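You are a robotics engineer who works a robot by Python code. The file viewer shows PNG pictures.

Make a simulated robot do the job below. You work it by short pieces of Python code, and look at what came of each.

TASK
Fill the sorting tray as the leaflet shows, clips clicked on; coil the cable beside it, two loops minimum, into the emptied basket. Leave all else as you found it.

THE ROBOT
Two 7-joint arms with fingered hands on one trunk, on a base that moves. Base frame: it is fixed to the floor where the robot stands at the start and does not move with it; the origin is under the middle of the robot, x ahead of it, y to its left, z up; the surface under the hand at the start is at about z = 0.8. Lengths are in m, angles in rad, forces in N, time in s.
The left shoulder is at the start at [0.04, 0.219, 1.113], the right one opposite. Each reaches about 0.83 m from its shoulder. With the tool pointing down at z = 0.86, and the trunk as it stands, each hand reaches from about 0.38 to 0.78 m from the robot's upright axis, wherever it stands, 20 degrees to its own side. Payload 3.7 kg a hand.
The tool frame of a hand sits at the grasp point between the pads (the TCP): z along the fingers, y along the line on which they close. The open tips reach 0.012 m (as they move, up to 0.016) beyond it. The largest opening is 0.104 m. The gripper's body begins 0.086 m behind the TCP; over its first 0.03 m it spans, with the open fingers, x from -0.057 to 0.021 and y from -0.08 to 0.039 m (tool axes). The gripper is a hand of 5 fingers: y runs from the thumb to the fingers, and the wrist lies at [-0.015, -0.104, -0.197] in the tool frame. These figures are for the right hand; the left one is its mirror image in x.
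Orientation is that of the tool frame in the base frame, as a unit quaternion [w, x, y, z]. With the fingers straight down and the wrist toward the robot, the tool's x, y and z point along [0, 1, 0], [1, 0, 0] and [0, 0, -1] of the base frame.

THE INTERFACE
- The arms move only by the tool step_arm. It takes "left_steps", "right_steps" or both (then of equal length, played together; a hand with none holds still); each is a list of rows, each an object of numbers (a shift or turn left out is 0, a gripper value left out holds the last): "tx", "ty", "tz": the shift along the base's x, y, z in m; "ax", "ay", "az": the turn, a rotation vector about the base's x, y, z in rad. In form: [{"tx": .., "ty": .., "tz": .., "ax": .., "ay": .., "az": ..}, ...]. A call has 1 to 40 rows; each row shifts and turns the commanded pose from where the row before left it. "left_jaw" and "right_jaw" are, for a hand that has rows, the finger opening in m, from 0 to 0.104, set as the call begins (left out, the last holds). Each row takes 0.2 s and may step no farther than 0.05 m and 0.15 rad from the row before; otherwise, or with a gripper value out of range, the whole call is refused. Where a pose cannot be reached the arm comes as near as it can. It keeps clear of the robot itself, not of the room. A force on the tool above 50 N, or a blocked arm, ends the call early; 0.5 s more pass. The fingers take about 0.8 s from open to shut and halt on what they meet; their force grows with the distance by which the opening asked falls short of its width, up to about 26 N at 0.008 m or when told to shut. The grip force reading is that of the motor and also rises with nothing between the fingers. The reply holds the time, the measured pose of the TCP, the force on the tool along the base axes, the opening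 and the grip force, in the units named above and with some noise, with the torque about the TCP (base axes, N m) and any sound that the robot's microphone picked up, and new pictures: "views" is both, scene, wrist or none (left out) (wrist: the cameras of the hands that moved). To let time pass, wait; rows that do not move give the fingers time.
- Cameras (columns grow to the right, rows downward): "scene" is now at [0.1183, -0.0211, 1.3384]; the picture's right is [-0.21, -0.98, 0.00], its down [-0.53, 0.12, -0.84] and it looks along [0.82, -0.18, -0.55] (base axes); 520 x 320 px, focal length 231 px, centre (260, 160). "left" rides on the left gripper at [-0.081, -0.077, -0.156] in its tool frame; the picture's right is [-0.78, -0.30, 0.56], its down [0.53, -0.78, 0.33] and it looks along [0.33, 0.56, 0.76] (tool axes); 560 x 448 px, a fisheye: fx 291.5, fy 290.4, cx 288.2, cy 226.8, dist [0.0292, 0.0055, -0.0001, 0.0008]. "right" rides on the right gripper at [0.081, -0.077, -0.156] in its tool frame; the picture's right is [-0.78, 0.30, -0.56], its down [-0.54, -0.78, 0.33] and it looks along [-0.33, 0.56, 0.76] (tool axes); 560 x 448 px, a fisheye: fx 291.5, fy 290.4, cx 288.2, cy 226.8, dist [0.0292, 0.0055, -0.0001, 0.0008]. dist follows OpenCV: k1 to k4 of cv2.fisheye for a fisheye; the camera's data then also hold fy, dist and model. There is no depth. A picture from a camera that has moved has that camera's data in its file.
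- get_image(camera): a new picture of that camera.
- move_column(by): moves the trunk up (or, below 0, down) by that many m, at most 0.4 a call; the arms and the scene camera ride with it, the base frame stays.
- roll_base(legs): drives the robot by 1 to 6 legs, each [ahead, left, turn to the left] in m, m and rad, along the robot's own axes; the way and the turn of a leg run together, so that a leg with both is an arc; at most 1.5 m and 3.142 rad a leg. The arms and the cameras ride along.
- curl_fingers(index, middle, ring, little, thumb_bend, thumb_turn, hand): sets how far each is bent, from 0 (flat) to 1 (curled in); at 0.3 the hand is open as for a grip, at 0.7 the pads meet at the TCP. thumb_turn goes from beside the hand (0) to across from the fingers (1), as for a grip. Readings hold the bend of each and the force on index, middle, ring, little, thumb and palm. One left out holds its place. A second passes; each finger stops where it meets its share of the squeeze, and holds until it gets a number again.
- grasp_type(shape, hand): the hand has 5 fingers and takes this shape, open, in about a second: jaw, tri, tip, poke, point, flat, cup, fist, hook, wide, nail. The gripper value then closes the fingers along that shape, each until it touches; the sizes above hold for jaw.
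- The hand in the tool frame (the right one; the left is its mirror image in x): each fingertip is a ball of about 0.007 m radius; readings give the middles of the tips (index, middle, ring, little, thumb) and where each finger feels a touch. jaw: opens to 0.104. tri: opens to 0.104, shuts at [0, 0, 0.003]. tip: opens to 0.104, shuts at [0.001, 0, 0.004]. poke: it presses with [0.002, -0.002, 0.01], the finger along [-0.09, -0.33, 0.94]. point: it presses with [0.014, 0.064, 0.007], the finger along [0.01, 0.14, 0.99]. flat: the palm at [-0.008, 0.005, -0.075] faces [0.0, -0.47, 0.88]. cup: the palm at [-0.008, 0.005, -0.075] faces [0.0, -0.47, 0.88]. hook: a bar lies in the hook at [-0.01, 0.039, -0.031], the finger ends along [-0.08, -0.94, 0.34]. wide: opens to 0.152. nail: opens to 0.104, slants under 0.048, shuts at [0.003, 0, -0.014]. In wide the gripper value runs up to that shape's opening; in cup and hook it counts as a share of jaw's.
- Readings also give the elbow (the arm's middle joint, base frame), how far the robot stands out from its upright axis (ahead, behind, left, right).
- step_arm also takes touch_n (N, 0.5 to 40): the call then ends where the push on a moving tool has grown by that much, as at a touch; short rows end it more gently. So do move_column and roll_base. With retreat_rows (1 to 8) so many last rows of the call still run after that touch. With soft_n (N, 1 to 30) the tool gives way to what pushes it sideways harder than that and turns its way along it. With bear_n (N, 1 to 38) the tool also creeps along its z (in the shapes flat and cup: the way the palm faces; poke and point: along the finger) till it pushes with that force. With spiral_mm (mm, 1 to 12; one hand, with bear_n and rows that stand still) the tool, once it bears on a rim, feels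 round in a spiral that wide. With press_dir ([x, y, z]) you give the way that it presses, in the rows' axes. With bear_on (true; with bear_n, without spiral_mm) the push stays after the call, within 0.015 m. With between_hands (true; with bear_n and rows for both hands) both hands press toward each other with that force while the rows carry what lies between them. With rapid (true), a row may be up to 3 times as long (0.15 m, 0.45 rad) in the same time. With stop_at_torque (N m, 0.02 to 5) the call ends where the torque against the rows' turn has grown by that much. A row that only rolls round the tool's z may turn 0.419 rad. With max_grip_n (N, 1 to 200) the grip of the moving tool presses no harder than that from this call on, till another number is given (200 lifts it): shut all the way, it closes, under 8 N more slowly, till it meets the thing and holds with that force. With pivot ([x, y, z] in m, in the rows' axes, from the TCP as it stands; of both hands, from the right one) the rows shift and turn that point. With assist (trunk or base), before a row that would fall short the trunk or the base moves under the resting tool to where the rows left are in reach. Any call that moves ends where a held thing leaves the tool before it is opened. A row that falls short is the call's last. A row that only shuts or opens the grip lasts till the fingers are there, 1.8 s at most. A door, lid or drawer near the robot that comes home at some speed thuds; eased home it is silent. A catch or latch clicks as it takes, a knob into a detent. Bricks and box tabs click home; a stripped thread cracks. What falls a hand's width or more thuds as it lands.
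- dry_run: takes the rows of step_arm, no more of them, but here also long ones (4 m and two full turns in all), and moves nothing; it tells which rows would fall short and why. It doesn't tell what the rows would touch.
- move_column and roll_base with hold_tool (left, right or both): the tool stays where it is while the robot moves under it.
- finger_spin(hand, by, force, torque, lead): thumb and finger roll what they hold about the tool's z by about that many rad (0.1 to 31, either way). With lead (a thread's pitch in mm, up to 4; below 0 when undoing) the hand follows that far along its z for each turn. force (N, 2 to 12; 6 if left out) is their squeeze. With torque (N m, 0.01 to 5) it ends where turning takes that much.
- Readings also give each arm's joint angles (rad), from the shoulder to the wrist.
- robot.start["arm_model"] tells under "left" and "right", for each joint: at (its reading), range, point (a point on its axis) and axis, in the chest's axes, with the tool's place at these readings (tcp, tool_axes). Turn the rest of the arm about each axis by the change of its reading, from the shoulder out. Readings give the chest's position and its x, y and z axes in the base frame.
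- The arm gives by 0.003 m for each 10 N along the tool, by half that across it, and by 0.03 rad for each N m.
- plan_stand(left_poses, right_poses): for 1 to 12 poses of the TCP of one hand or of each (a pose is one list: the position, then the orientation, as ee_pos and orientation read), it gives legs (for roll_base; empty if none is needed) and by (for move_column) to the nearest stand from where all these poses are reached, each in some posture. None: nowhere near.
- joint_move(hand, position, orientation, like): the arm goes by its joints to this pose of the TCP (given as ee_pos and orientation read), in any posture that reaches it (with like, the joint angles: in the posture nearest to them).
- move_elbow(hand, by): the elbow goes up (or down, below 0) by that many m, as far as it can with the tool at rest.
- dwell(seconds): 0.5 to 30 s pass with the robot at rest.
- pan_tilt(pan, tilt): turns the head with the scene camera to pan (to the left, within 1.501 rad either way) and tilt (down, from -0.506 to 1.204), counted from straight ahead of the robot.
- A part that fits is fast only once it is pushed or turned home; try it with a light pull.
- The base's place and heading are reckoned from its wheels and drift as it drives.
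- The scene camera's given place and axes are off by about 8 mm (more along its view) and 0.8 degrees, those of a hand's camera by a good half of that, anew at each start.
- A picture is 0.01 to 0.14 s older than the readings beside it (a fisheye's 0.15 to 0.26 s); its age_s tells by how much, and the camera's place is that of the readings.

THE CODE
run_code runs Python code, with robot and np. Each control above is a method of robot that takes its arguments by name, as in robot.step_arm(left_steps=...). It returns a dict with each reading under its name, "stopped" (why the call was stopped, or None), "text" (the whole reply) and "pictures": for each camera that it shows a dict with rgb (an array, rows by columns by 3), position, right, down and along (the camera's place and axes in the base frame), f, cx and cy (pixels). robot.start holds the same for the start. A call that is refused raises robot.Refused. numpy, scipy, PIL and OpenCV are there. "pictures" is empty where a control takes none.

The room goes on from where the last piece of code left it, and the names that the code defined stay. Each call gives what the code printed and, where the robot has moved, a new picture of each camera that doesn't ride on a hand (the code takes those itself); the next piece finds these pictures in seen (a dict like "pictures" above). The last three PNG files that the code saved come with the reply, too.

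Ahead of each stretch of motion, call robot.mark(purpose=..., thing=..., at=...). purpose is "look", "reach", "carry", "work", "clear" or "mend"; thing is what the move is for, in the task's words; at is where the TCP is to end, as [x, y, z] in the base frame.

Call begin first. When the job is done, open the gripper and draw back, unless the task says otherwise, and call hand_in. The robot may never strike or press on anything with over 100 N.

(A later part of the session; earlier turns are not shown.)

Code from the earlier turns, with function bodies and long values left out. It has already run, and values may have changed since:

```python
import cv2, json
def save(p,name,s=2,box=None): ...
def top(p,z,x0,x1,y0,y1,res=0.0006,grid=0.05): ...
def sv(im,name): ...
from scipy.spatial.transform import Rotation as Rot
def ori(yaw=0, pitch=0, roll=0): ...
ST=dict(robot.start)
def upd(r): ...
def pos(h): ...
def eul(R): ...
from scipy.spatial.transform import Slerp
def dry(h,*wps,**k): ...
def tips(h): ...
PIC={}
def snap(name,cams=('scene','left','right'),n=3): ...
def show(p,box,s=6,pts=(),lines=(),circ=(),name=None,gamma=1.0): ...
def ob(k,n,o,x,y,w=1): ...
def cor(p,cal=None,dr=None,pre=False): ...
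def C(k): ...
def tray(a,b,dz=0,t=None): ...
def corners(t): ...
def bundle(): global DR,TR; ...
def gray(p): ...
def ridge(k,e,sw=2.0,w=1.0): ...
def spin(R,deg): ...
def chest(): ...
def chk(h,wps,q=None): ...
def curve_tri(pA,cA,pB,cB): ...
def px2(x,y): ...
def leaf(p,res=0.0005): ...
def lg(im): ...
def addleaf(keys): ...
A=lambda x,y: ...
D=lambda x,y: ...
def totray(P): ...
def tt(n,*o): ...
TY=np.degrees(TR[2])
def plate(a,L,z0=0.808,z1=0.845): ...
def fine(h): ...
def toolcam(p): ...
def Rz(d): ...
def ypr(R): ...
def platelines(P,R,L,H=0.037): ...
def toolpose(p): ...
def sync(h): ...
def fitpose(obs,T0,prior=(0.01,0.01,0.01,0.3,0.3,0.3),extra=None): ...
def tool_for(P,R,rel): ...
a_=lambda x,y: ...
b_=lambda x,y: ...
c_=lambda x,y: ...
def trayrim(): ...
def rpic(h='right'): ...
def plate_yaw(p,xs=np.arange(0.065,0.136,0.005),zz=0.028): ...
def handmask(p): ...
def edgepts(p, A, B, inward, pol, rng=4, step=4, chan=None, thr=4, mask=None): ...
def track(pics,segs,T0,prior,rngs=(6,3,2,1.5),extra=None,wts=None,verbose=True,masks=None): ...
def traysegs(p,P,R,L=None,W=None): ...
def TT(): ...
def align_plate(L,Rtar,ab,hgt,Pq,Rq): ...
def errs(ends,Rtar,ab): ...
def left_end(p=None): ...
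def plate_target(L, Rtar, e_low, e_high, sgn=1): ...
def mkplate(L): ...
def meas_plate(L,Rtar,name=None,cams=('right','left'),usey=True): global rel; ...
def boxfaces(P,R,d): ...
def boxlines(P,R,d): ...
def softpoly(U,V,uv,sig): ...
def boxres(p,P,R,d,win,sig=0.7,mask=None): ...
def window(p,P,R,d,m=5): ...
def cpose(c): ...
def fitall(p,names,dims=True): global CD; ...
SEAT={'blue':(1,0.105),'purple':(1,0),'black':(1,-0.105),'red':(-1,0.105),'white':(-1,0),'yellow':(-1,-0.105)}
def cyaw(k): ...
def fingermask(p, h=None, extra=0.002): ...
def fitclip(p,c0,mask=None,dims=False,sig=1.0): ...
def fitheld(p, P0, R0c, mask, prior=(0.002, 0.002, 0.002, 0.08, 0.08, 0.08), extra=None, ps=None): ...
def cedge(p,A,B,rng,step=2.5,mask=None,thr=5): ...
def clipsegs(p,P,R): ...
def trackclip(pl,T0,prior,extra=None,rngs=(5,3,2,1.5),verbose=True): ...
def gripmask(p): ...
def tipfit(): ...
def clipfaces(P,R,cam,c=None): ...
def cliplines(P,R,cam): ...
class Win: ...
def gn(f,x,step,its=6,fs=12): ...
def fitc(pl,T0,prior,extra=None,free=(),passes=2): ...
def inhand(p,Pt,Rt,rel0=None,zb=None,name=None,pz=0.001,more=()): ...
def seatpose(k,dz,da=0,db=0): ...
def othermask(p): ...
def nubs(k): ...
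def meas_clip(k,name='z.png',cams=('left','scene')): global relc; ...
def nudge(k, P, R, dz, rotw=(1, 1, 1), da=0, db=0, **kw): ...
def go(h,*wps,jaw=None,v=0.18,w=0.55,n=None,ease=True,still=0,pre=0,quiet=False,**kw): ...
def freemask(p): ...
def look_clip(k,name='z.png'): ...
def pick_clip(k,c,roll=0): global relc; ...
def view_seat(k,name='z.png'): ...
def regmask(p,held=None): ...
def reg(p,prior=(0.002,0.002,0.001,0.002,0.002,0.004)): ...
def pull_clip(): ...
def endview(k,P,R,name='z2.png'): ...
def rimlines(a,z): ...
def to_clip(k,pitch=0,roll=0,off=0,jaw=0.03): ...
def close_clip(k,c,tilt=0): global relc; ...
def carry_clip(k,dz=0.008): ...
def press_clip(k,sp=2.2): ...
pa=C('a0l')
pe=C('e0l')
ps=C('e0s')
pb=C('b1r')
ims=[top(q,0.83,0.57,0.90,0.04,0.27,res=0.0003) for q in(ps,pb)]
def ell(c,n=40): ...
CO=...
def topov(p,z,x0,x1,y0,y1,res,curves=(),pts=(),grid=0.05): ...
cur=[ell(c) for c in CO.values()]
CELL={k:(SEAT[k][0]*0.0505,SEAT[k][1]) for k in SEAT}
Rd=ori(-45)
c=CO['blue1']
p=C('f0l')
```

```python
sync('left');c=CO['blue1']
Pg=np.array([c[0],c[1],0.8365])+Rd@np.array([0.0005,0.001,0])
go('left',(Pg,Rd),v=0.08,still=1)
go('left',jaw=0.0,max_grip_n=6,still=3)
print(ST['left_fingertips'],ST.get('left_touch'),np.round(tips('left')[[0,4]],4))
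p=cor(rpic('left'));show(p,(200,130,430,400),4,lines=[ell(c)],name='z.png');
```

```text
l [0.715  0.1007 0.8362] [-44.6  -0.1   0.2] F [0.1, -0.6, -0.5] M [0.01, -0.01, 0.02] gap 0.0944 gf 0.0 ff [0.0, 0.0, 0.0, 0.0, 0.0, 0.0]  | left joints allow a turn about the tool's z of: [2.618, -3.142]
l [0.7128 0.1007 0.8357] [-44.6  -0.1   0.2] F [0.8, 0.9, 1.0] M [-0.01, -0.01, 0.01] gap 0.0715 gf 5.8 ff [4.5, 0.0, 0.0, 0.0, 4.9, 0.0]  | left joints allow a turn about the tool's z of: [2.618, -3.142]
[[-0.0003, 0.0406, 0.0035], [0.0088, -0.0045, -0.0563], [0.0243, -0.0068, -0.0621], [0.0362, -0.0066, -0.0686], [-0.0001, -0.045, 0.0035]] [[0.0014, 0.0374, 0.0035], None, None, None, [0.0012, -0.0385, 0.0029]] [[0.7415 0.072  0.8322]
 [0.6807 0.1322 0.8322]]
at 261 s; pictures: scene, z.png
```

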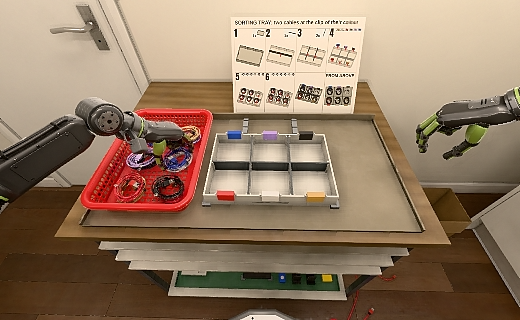

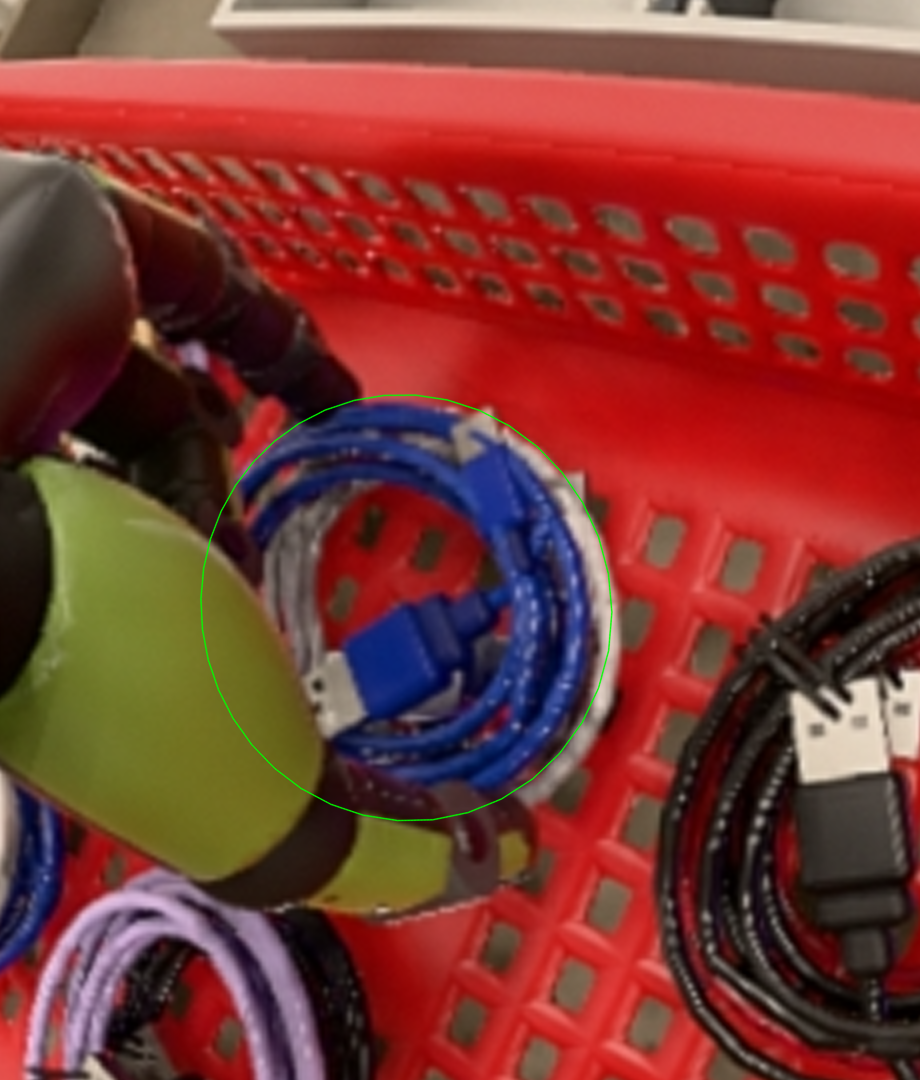

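```python
Rc_=ori(-45+TY)
def carry_coil(k,zend=0.876,Rc=None):
    Rc=Rc_ if Rc is None else Rc
    P,R=sync('left');Q=tray(*CELL[k]);Q[2]=zend;Q=Q+Rc@np.array([0,0.0015,0]);d=Q-P;d[2]=0;L=np.linalg.norm(d);d/=L
    robot.mark(purpose='carry',thing=k+' cable coil',at=[float(Q[0]),float(Q[1]),0.823])
    go('left',(np.r_[(P+d*0.003)[:2],0.878],R),(np.r_[(P+d*0.04)[:2],0.902],R),(np.r_[(Q-d*0.03)[:2],0.899],Rc),(Q,Rc),v=0.17,still=2)
    return Q
Q=carry_coil('blue')
def cellbox(k): 
    sa,b=SEAT[k];return [tray(sa*a,b+e*0.0515,0) for a,e in((0.001,1),(0.1037,1),(0.1037,-1),(0.001,-1),(0.001,1))]
def coilview(k,name='z.png'):
    p=cor(rpic('left'));P,R=sync('left');z=P[2]-0.0035
    im=topov(p,z,P[0]-0.08,P[0]+0.08,P[1]-0.08,P[1]+0.08,0.00022,[np.array([np.r_[q[:2],z] for q in cellbox(k)])],pts=list(tips('left')[[0,4]]),grid=0)
    s=cor(rpic('scene'));sv(np.hstack([im,cv2.resize(show(s,(70,90,350,230),5),(1454,727))[:im.shape[0]]]) if im.shape[0]<=727 else np.hstack([im[:727],cv2.resize(show(s,(70,90,350,230),5),(1454,727))]),name)
coilview('blue')
```

```text
l [ 0.738  -0.0586  0.875 ] [-46.5   0.5  -0.3] F [1.1, 0.4, 0.8] M [0.03, -0.02, -0.02] gap 0.0713 gf 5.4 ff [4.5, 0.1, 0.1, 0.0, 4.7, 0.1]  | left joints allow a turn about the tool's z of: [1.571, -2.967]
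at 264 s; pictures: scene
```

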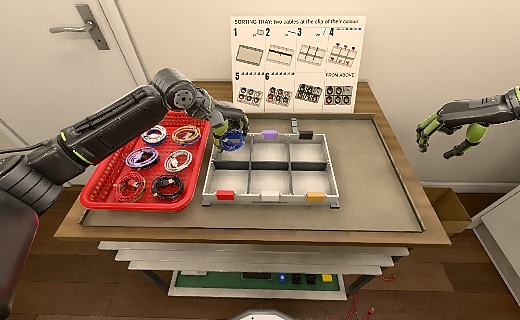

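```python
def coilview(k,name='z.png'):
    p=cor(rpic('left'));P,R=sync('left');z=P[2]-0.0035
    im=topov(p,z,P[0]-0.075,P[0]+0.075,P[1]-0.075,P[1]+0.075,0.00025,[np.array([np.r_[q[:2],z] for q in cellbox(k)])],pts=list(tips('left')[[0,4]]),grid=0)
    s=cor(rpic('scene'));sv(np.hstack([cv2.resize(im,(600,600)),show(s,(75,95,345,215),5)[:600,:1350]]),name)
coilview('blue')
```

```text
at 264 s; pictures: z.png
```

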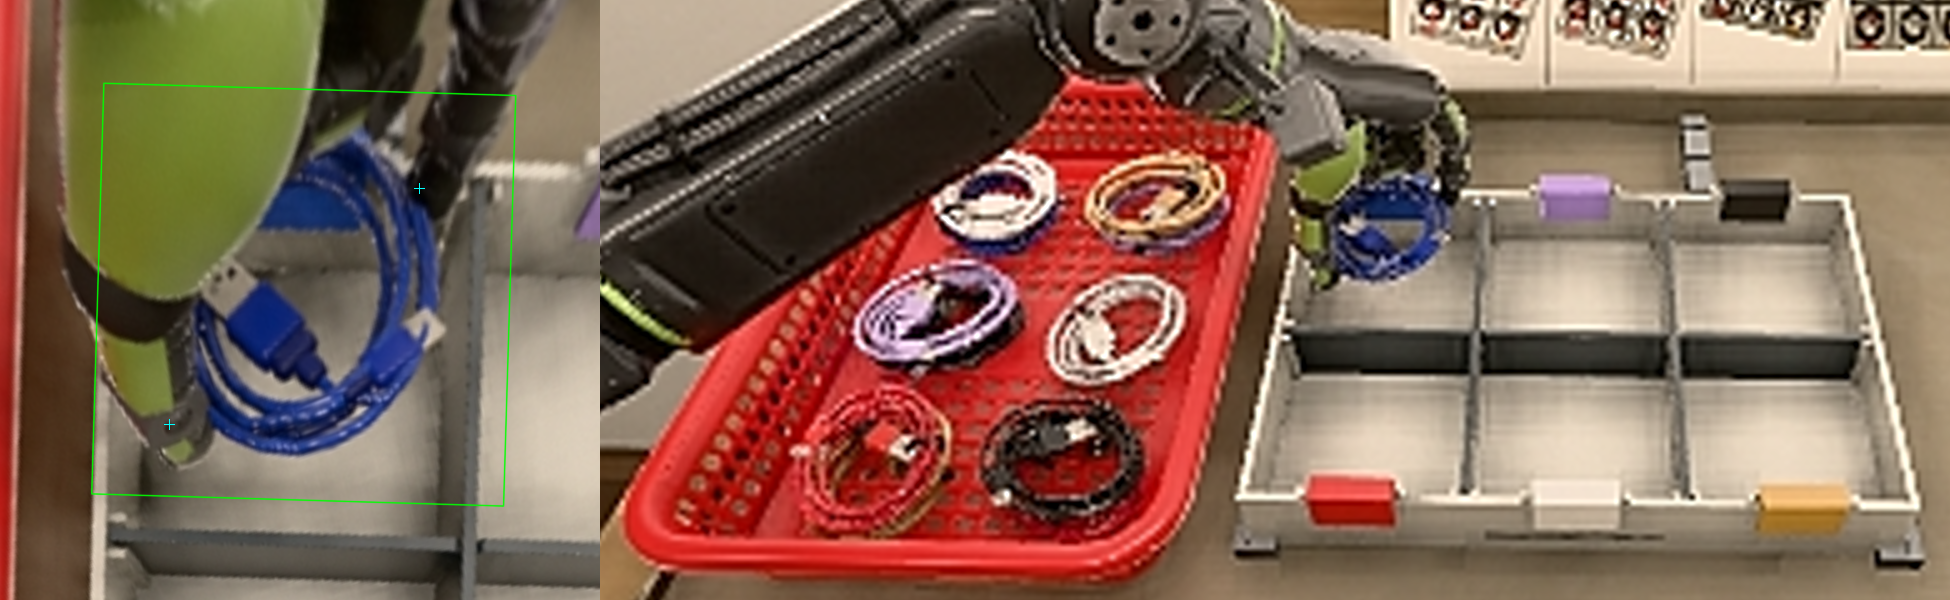

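```python
def set_coil(k,z,Q,Rc=None):
    Rc=Rc_ if Rc is None else Rc
    P,R=sync('left')
    r=go('left',(np.array([Q[0],Q[1],z]),Rc),v=0.025,touch_n=3,ease=False)
    return r
r=set_coil('blue',0.823,Q)
if pos('left')[2]<0.828:
    robot.mark(purpose='clear',thing='blue cable coil',at=[float(Q[0]),float(Q[1]),0.88])
    go('left',jaw=ST['left_finger_gap']+0.011,still=2)
coilview('blue')
```

```text
l [ 0.7382 -0.0597  0.8239] [-46.6   0.1   0.1] F [-0.6, -0.8, 0.7] M [-0.05, 0.0, 0.01] gap 0.0712 gf 6.3 ff [4.9, 0.1, 0.1, 0.0, 5.1, 0.0]  | left joints allow a turn about the tool's z of: [1.396, -2.793]
l [ 0.7395 -0.06    0.8223] [-46.6   0.    0.1] F [-0.4, 0.0, 0.3] M [-0.01, -0.01, -0.02] gap 0.08 gf 0.0 ff [0.3, 0.0, 0.0, 0.0, 0.3, 0.0]  | left joints allow a turn about the tool's z of: [1.396, -2.793]
at 267 s; pictures: scene, z.png
```

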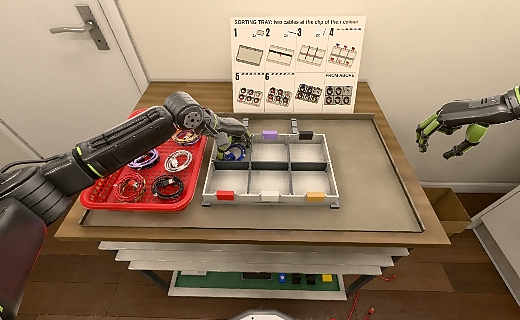

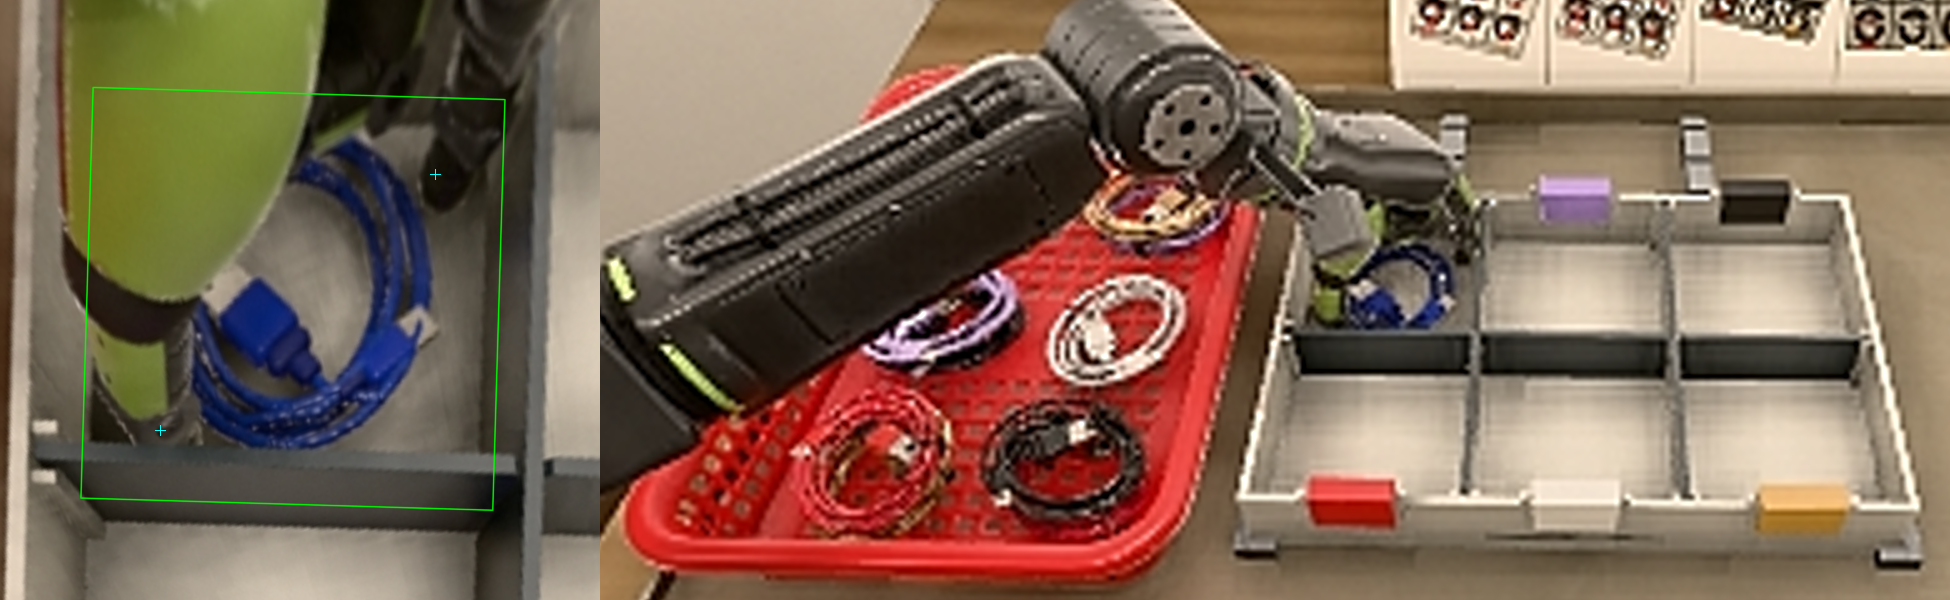

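```python
def width(c,yaw=-45): 
    t=np.radians(yaw-c[5]);return 2*np.hypot(c[3]*np.cos(t),c[4]*np.sin(t))
def next_coil(key,yaw=-45,hover=None):
    c=CO[key];Rk=ori(yaw);P,R=sync('left')
    Pg=np.array([c[0],c[1],c[2]+0.0035])+Rk@np.array([0.0005,0.0012,0]);d=Pg-P;d[2]=0;d/=np.linalg.norm(d)
    go('left',(np.r_[P[:2],0.868],R),(np.r_[(P+d*0.012)[:2],0.888],R),v=0.14,ease=False,quiet=True)
    robot.mark(purpose='reach',thing=key[:-1]+' cable coil',at=[float(a) for a in Pg])
    wp=[(np.r_[(P+d*0.06)[:2],0.90],Slerp([0,1],Rot.from_matrix([R,Rk]))(0.3).as_matrix()),(np.r_[(Pg-d*0.025)[:2],0.897],Rk),(np.r_[Pg[:2],hover or 0.862],Rk)]
    go('left',*wp,jaw=min(0.104,width(c,yaw)+0.016),v=0.18,still=2 if hover else 0,quiet=True)
    return Pg,Rk
def grip_coil(key,Pg,Rk):
    sync('left')
    go('left',(Pg,Rk),v=0.06,quiet=True)
    go('left',jaw=0.0,max_grip_n=6,still=3)
    print('expected width',round(width(CO[key],eul(Rk)[0]),4),ST['left_fingertips'][0],ST['left_fingertips'][4],ST.get('left_touch'))
    p=cor(rpic('left'));show(p,(200,130,430,400),3,lines=[ell(CO[key])],name='z0.png')
    return 0.06<ST['left_finger_gap']<0.092 and min(ST['left_finger forces'][0],ST['left_finger forces'][4])>2
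Pg,Rk=next_coil('purple1')
if grip_coil('purple1',Pg,Rk):
    Q=carry_coil('purple');coilview('purple')
```

```text
l [0.7217 0.199  0.8356] [-44.8   0.4  -0.2] F [-0.2, 0.0, 0.7] M [-0.02, -0.04, 0.01] gap 0.0911 gf 5.8 ff [3.5, 0.0, 0.1, 0.1, 3.1, 0.1]  | left joints allow a turn about the tool's z of: [1.571, -3.84]
expected width 0.0853 [0.0002, 0.0484, 0.0051] [0.0007, -0.047, 0.0046] [[-0.0024, 0.0402, -0.0016], None, None, None, [0.001, -0.0405, 0.0018]]
l [ 0.7368 -0.1665  0.8739] [-46.7   0.1  -0.3] F [1.2, -0.4, -0.7] M [-0.01, 0.0, 0.02] gap 0.0912 gf 6.3 ff [2.9, 0.1, 0.1, 0.1, 3.0, 0.0]  | left joints allow a turn about the tool's z of: [1.222, -2.269]
at 277 s; pictures: scene, z0.png, z.png
```

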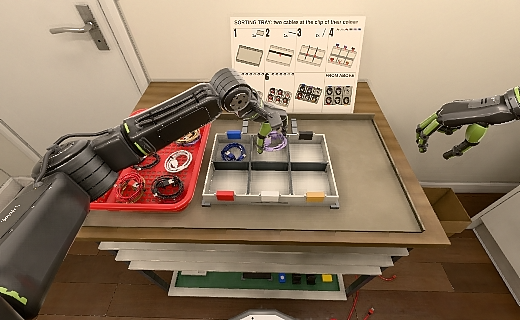

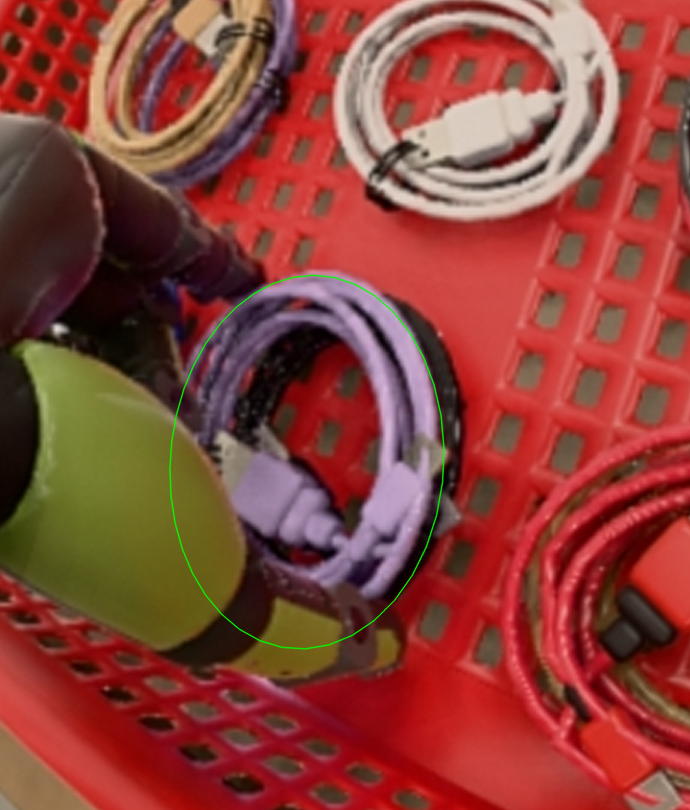

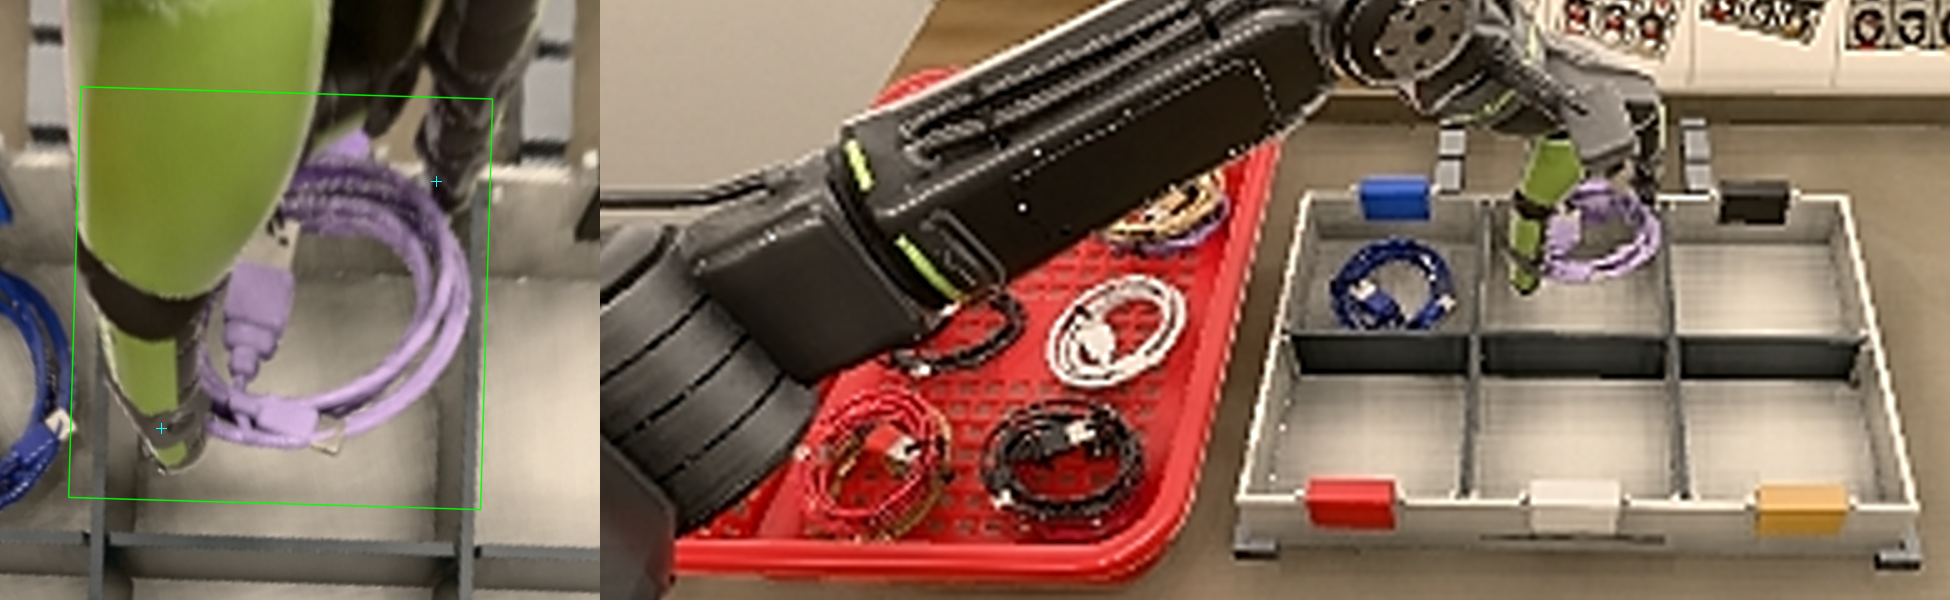

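```python
def put_coil(k,z,Rc=None):
    Rc=Rc_ if Rc is None else Rc
    T=np.array(ST['left_fingertips']);mid=(T[0]+T[4])/2;Q=tray(*CELL[k])-Rc@np.array([mid[0],mid[1],0])
    P,R=sync('left')
    r=go('left',(np.array([Q[0],Q[1],P[2]-0.012]),Rc),(np.array([Q[0],Q[1],z]),Rc),v=0.025,touch_n=3,ease=False)
    if pos('left')[2]<z+0.006:
        robot.mark(purpose='clear',thing=k+' cable coil',at=[float(Q[0]),float(Q[1]),0.88])
        T=np.array(ST['left_fingertips']);go('left',jaw=T[0,1]-T[4,1]-0.014+0.011,still=2);return max(ST['left_finger forces'])<1.2
    return False
ok=put_coil('purple',0.823);coilview('purple','z1.png')
if ok:
    Pg,Rk=next_coil('black1')
    if grip_coil('black1',Pg,Rk):
        Q=carry_coil('black');coilview('black')
```

```text
l [ 0.7346 -0.1569  0.8244] [-46.1  -0.2   0.2] F [0.6, -0.2, -0.4] M [-0.01, 0.0, -0.01] gap 0.0903 gf 5.5 ff [4.4, 0.0, 0.0, 0.0, 4.6, 0.1]  | left joints allow a turn about the tool's z of: [1.222, -2.269]
l [ 0.7346 -0.1566  0.8245] [-46.1  -0.1   0. ] F [0.3, -0.5, 0.0] M [0.02, 0.0, 0.01] gap 0.0875 gf 0.0 ff [0.4, 0.1, 0.1, 0.1, 0.4, 0.2]  | left joints allow a turn about the tool's z of: [1.222, -2.269]
l [0.6187 0.1035 0.8399] [-44.7   0.7   0.2] F [-0.4, 0.6, 5.9] M [-0.05, 0.03, 0.11] gap 0.0842 gf 5.9 ff [4.8, 0.1, 0.1, 0.1, 4.4, 0.1]  | left joints allow a turn about the tool's z of: [3.142, -2.618]
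expected width 0.0718 [-0.0002, 0.0473, 0.0044] [-0.0007, -0.0462, 0.0032] [[-0.0022, 0.0387, -0.0107], None, None, None, [-0.0004, -0.0414, 0.0012]]
l [ 0.734  -0.2655  0.8732] [-46.8  -0.   -0.1] F [0.0, 0.3, -0.4] M [0.0, 0.0, 0.02] gap 0.0857 gf 6.3 ff [4.6, 0.0, 0.1, 0.1, 4.7, 0.1]  | left joints allow a turn about the tool's z of: [0.873, -1.396]
at 291 s; pictures: scene, z1.png, z0.png, z.png
```

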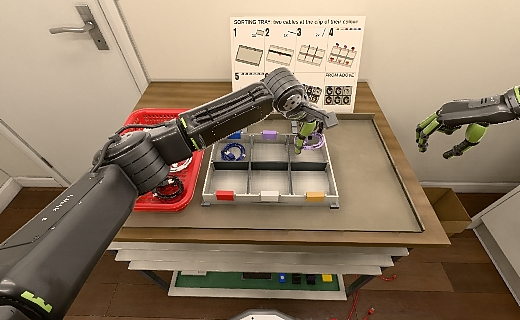

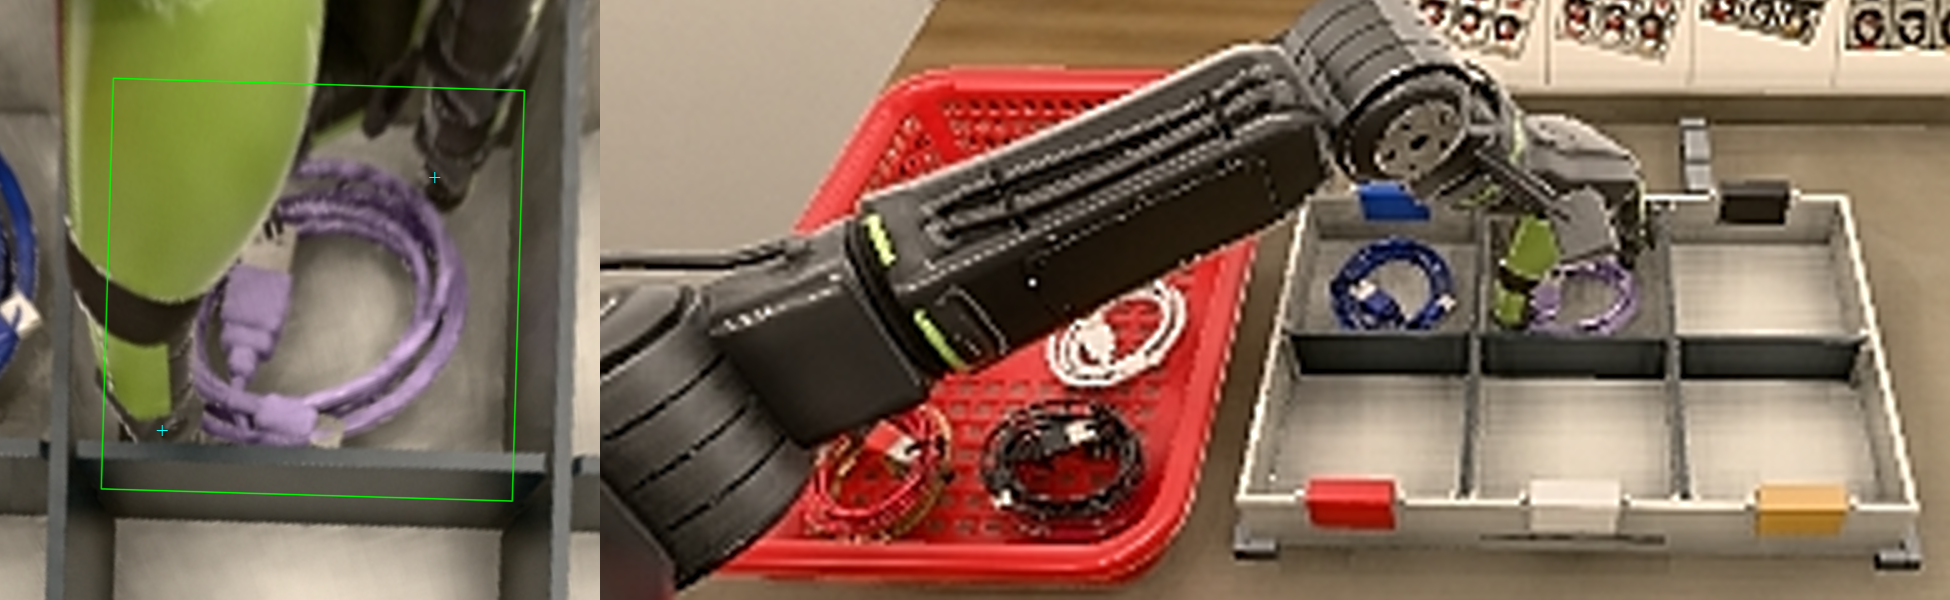

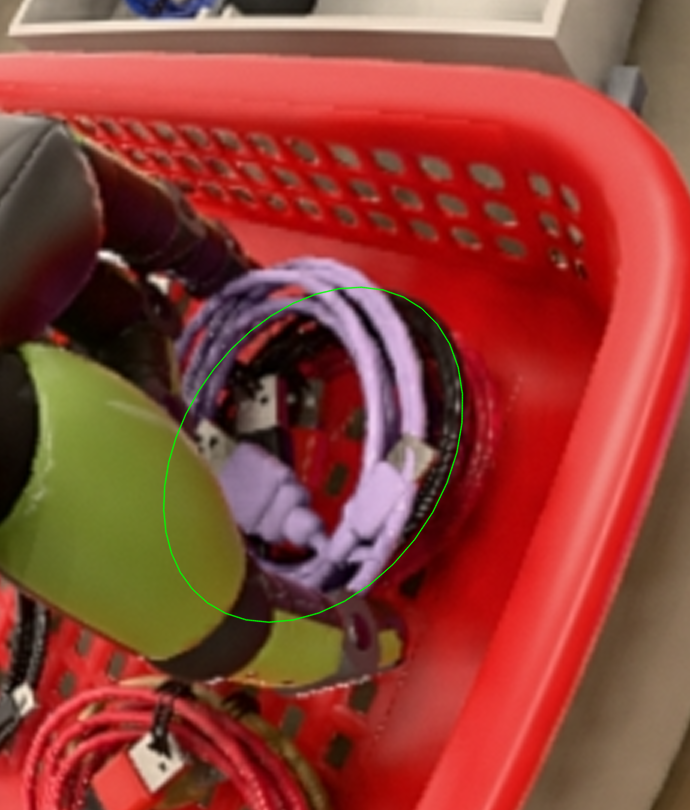

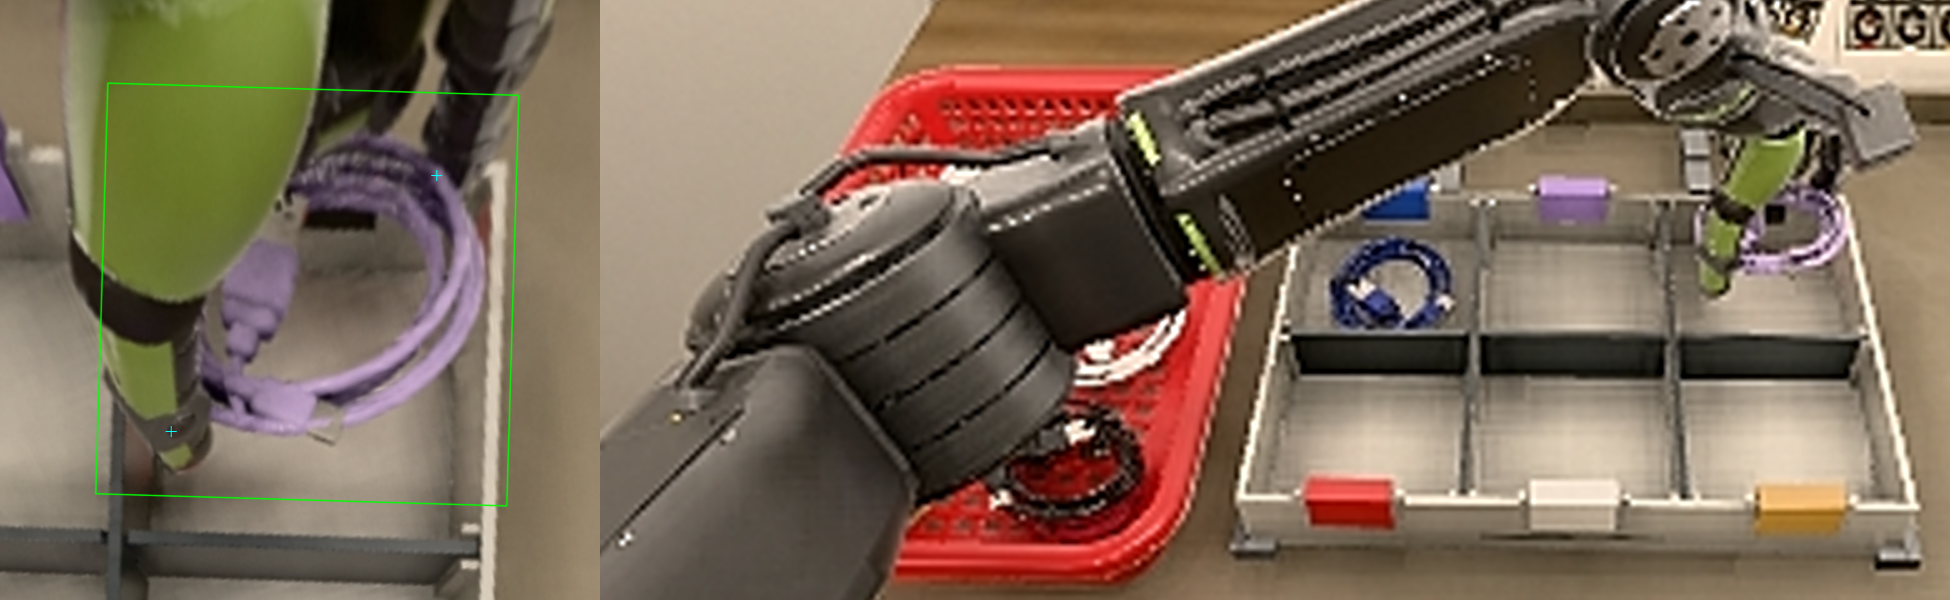

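```python
P,R=sync('left');Q=tray(*CELL['purple']);Q=Q+np.array([-0.001,0.001,0])
robot.mark(purpose='mend',thing='purple cable coil',at=[float(Q[0]),float(Q[1]),0.824])
go('left',(np.array([P[0],P[1]+0.03,0.884]),Rc_),(np.array([Q[0],Q[1]-0.012,0.884]),Rc_),(np.array([Q[0],Q[1],0.874]),Rc_),v=0.15,still=2)
coilview('purple');print(ST['left_fingertips'],ST.get('left_touch'))
```

```text
l [ 0.7349 -0.1625  0.8724] [-46.3   0.1  -0.1] F [0.5, -0.4, -0.7] M [-0.01, 0.01, 0.01] gap 0.0843 gf 6.5 ff [4.6, 0.0, 0.0, 0.1, 4.6, 0.1]  | left joints allow a turn about the tool's z of: [1.396, -2.269]
[[0.0013, 0.0467, 0.0048], [0.0092, -0.0015, -0.0594], [0.0254, -0.0054, -0.066], [0.037, -0.0047, -0.0699], [-0.0009, -0.046, 0.0035]] [[-0.002, 0.0387, -0.0099], None, None, None, [0.0001, -0.0411, 0.0016]]
at 292 s; pictures: scene, z.png
```

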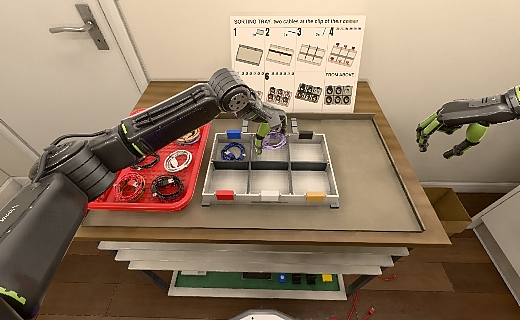

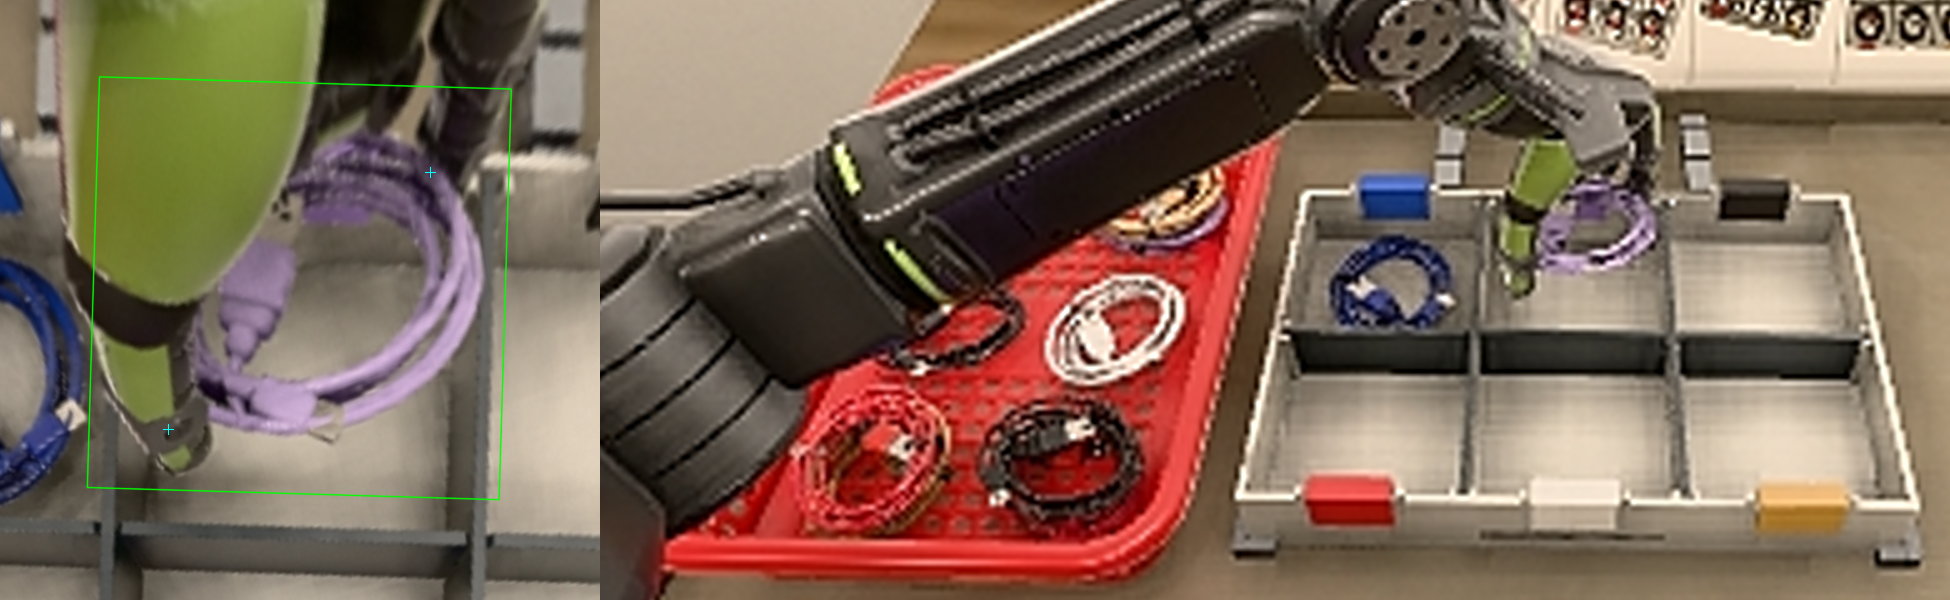

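```python
def put_coil(k,z,Rc=None,jaw=None):
    Rc=Rc_ if Rc is None else Rc
    T=np.array(ST['left_fingertips']);mid=(T[0]+T[4])/2;Q=tray(*CELL[k])-Rc@np.array([mid[0],mid[1],0])
    P,R=sync('left')
    r=go('left',(np.array([Q[0],Q[1],P[2]-0.012]),Rc),(np.array([Q[0],Q[1],z]),Rc),v=0.025,touch_n=3,ease=False)
    if pos('left')[2]<z+0.006:
        robot.mark(purpose='clear',thing=k+' cable coil',at=[float(Q[0]),float(Q[1]),0.88])
        T0=np.array(ST['left_fingertips']);g=max(ST['left_finger_gap'],T0[0,1]-T0[4,1]-0.012)
        go('left',jaw=jaw or min(0.102,g+0.015),still=3)
        T=np.array(ST['left_fingertips']);op=(T[0,1]-T[4,1])-(T0[0,1]-T0[4,1]);print('tips opened by',round(op,4),np.round(T[[0,4]],4).tolist())
        return max(ST['left_finger forces'])<1.2 and op>0.009
    return False
ok=put_coil('purple',0.823,jaw=0.098);print(ok);coilview('purple')
```

```text
l [ 0.7349 -0.1655  0.823 ] [-46.2   0.2  -0.1] F [-0.4, 0.9, 3.5] M [-0.08, -0.12, -0.02] gap 0.0804 gf 5.9 ff [7.4, 0.0, 0.1, 0.1, 5.0, 0.0]  | left joints allow a turn about the tool's z of: [1.222, -2.094]
l [ 0.7346 -0.1628  0.8226] [-46.1   0.1  -0. ] F [-0.5, 4.5, -0.7] M [0.06, 0.03, 0.16] gap 0.0963 gf 0.0 ff [3.5, 0.0, 0.0, 0.0, 0.1, 0.0]  | left joints allow a turn about the tool's z of: [1.222, -2.094]
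tips opened by 0.0213 [[0.0001, 0.0568, 0.0034], [-0.0002, -0.0555, 0.0024]]
False
at 298 s; pictures: scene, z.png
```

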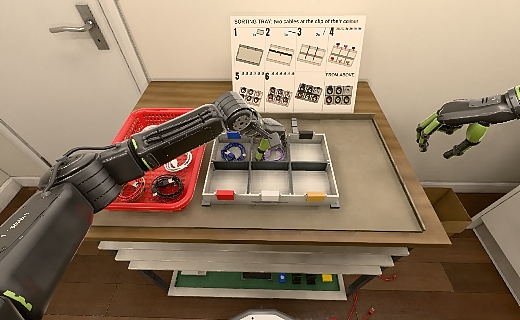

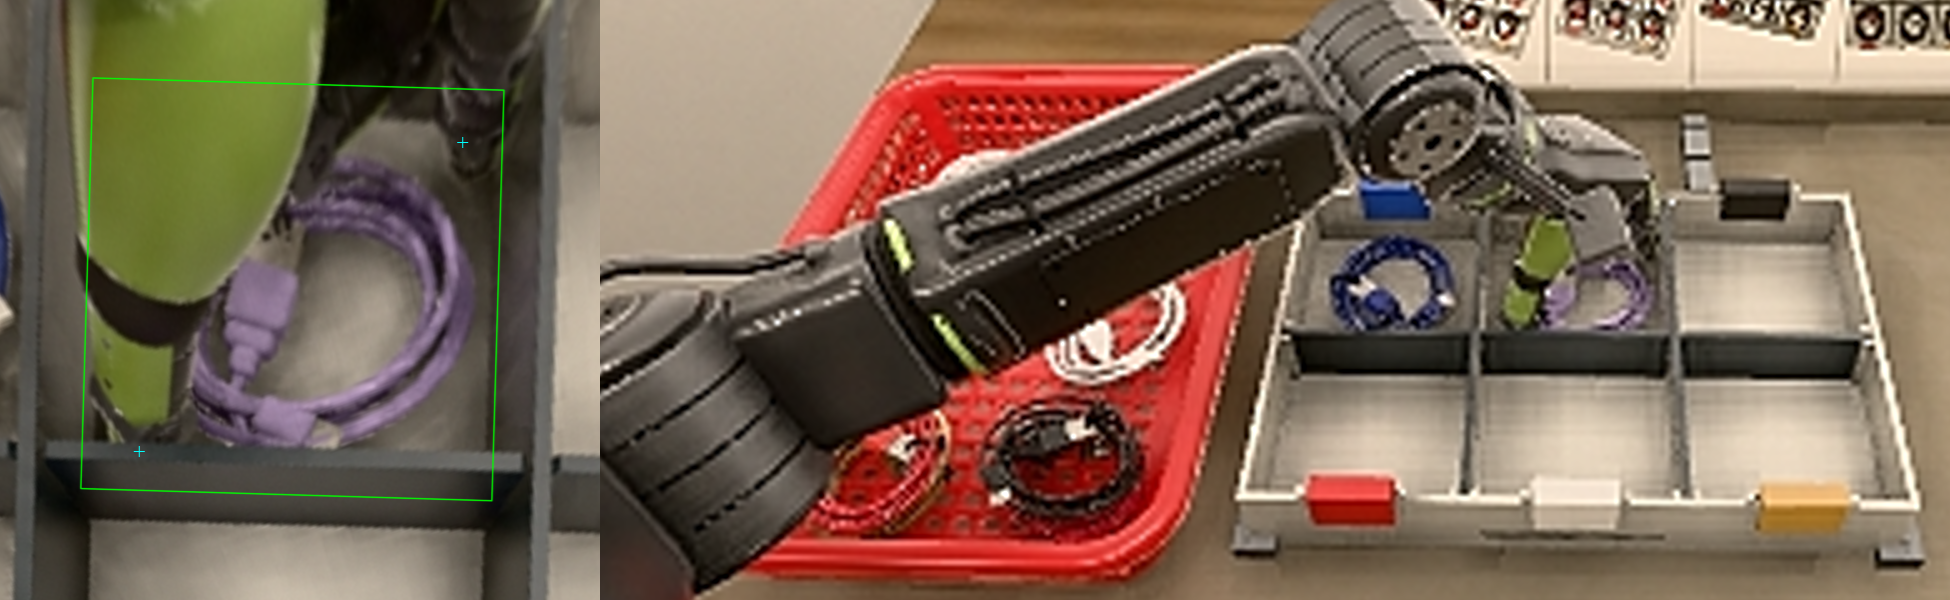

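```python
P,R=sync('left')
go('left',(P+np.array([0,0.003,0.0005]),R),v=0.02)
if max(ST['left_finger forces'])<1.5:
    Pg,Rk=next_coil('black1',hover=0.866)
    p=cor(rpic('left'));s=reg(cor(rpic('scene')))
    sv(np.hstack([topov(p,0.833,0.56,0.77,0.04,0.26,0.0003,[ell(CO[k]) for k in('black1','red1')]),show(s,(195,120,350,215),7.4)[:700]][:2]) if False else topov(p,0.833,0.56,0.77,0.04,0.26,0.00025,[ell(CO[k]) for k in('black1','red1')]),'z.png')
    show(s,(195,120,350,215),8,name='z1.png');print(sync('left')[0],ST['left_finger_gap'])
```

```text
l [ 0.7344 -0.1611  0.8228] [-46.2  -0.1  -0.1] F [0.7, 2.4, 0.0] M [0.05, 0.04, 0.03] gap 0.0998 gf 1.8 ff [2.5, 0.0, 0.0, 0.0, 0.8, 0.0]  | left joints allow a turn about the tool's z of: [1.222, -2.269]
at 298 s; pictures: scene
```

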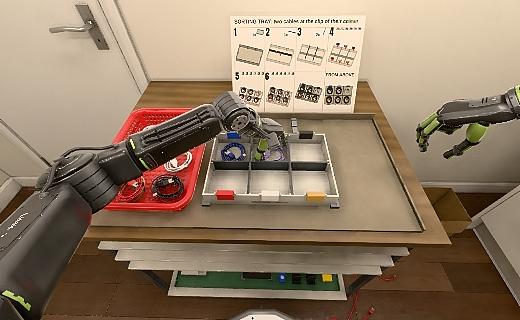

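```python
P,R=sync('left')
go('left',(P+np.array([0,0.001,0.002]),R),v=0.02,jaw=0.093,still=1)
print(ST['left_fingertips'],ST.get('left_touch'));coilview('purple')
```

```text
l [ 0.7347 -0.1595  0.8254] [-46.2   0.1  -0. ] F [-0.4, 0.6, -0.2] M [0.0, 0.04, 0.0] gap 0.095 gf 0.1 ff [0.0, 0.1, 0.0, 0.0, 0.1, 0.0]  | left joints allow a turn about the tool's z of: [1.222, -2.094]
[[0.0005, 0.0489, 0.005], [0.0084, -0.0038, -0.047], [0.0247, -0.0072, -0.0548], [0.0359, -0.0078, -0.0611], [0.0001, -0.0554, 0.0031]] [[-0.0024, 0.0673, 0.006], None, None, None, [-0.0029, -0.0634, 0.0076]]
at 299 s; pictures: scene, z.png
```

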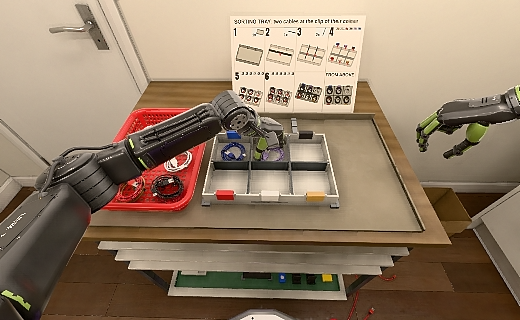

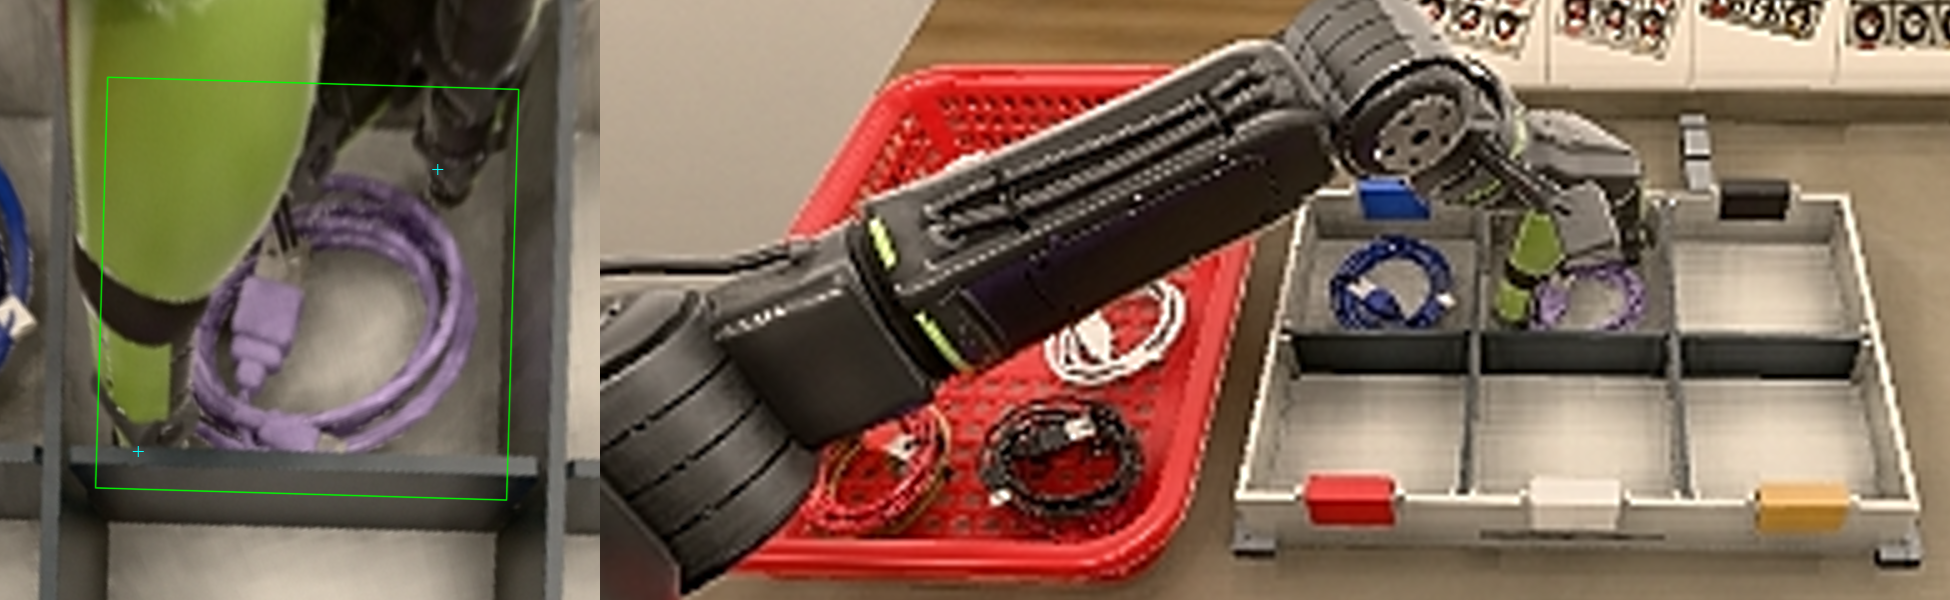

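```python
Pg,Rk=next_coil('black1',hover=0.866)
p=cor(rpic('left'));s=reg(cor(rpic('scene')))
sv(topov(p,0.833,0.56,0.77,0.04,0.26,0.00025,[ell(CO[k]) for k in('black1','red1')]),'z.png')
show(s,(195,120,350,215),8,name='z1.png');print(sync('left')[0],ST['left_finger_gap'])
```

```text
[0.61755782 0.10509884 0.86528484] 0.0865
at 303 s; pictures: scene, z.png, z1.png
```

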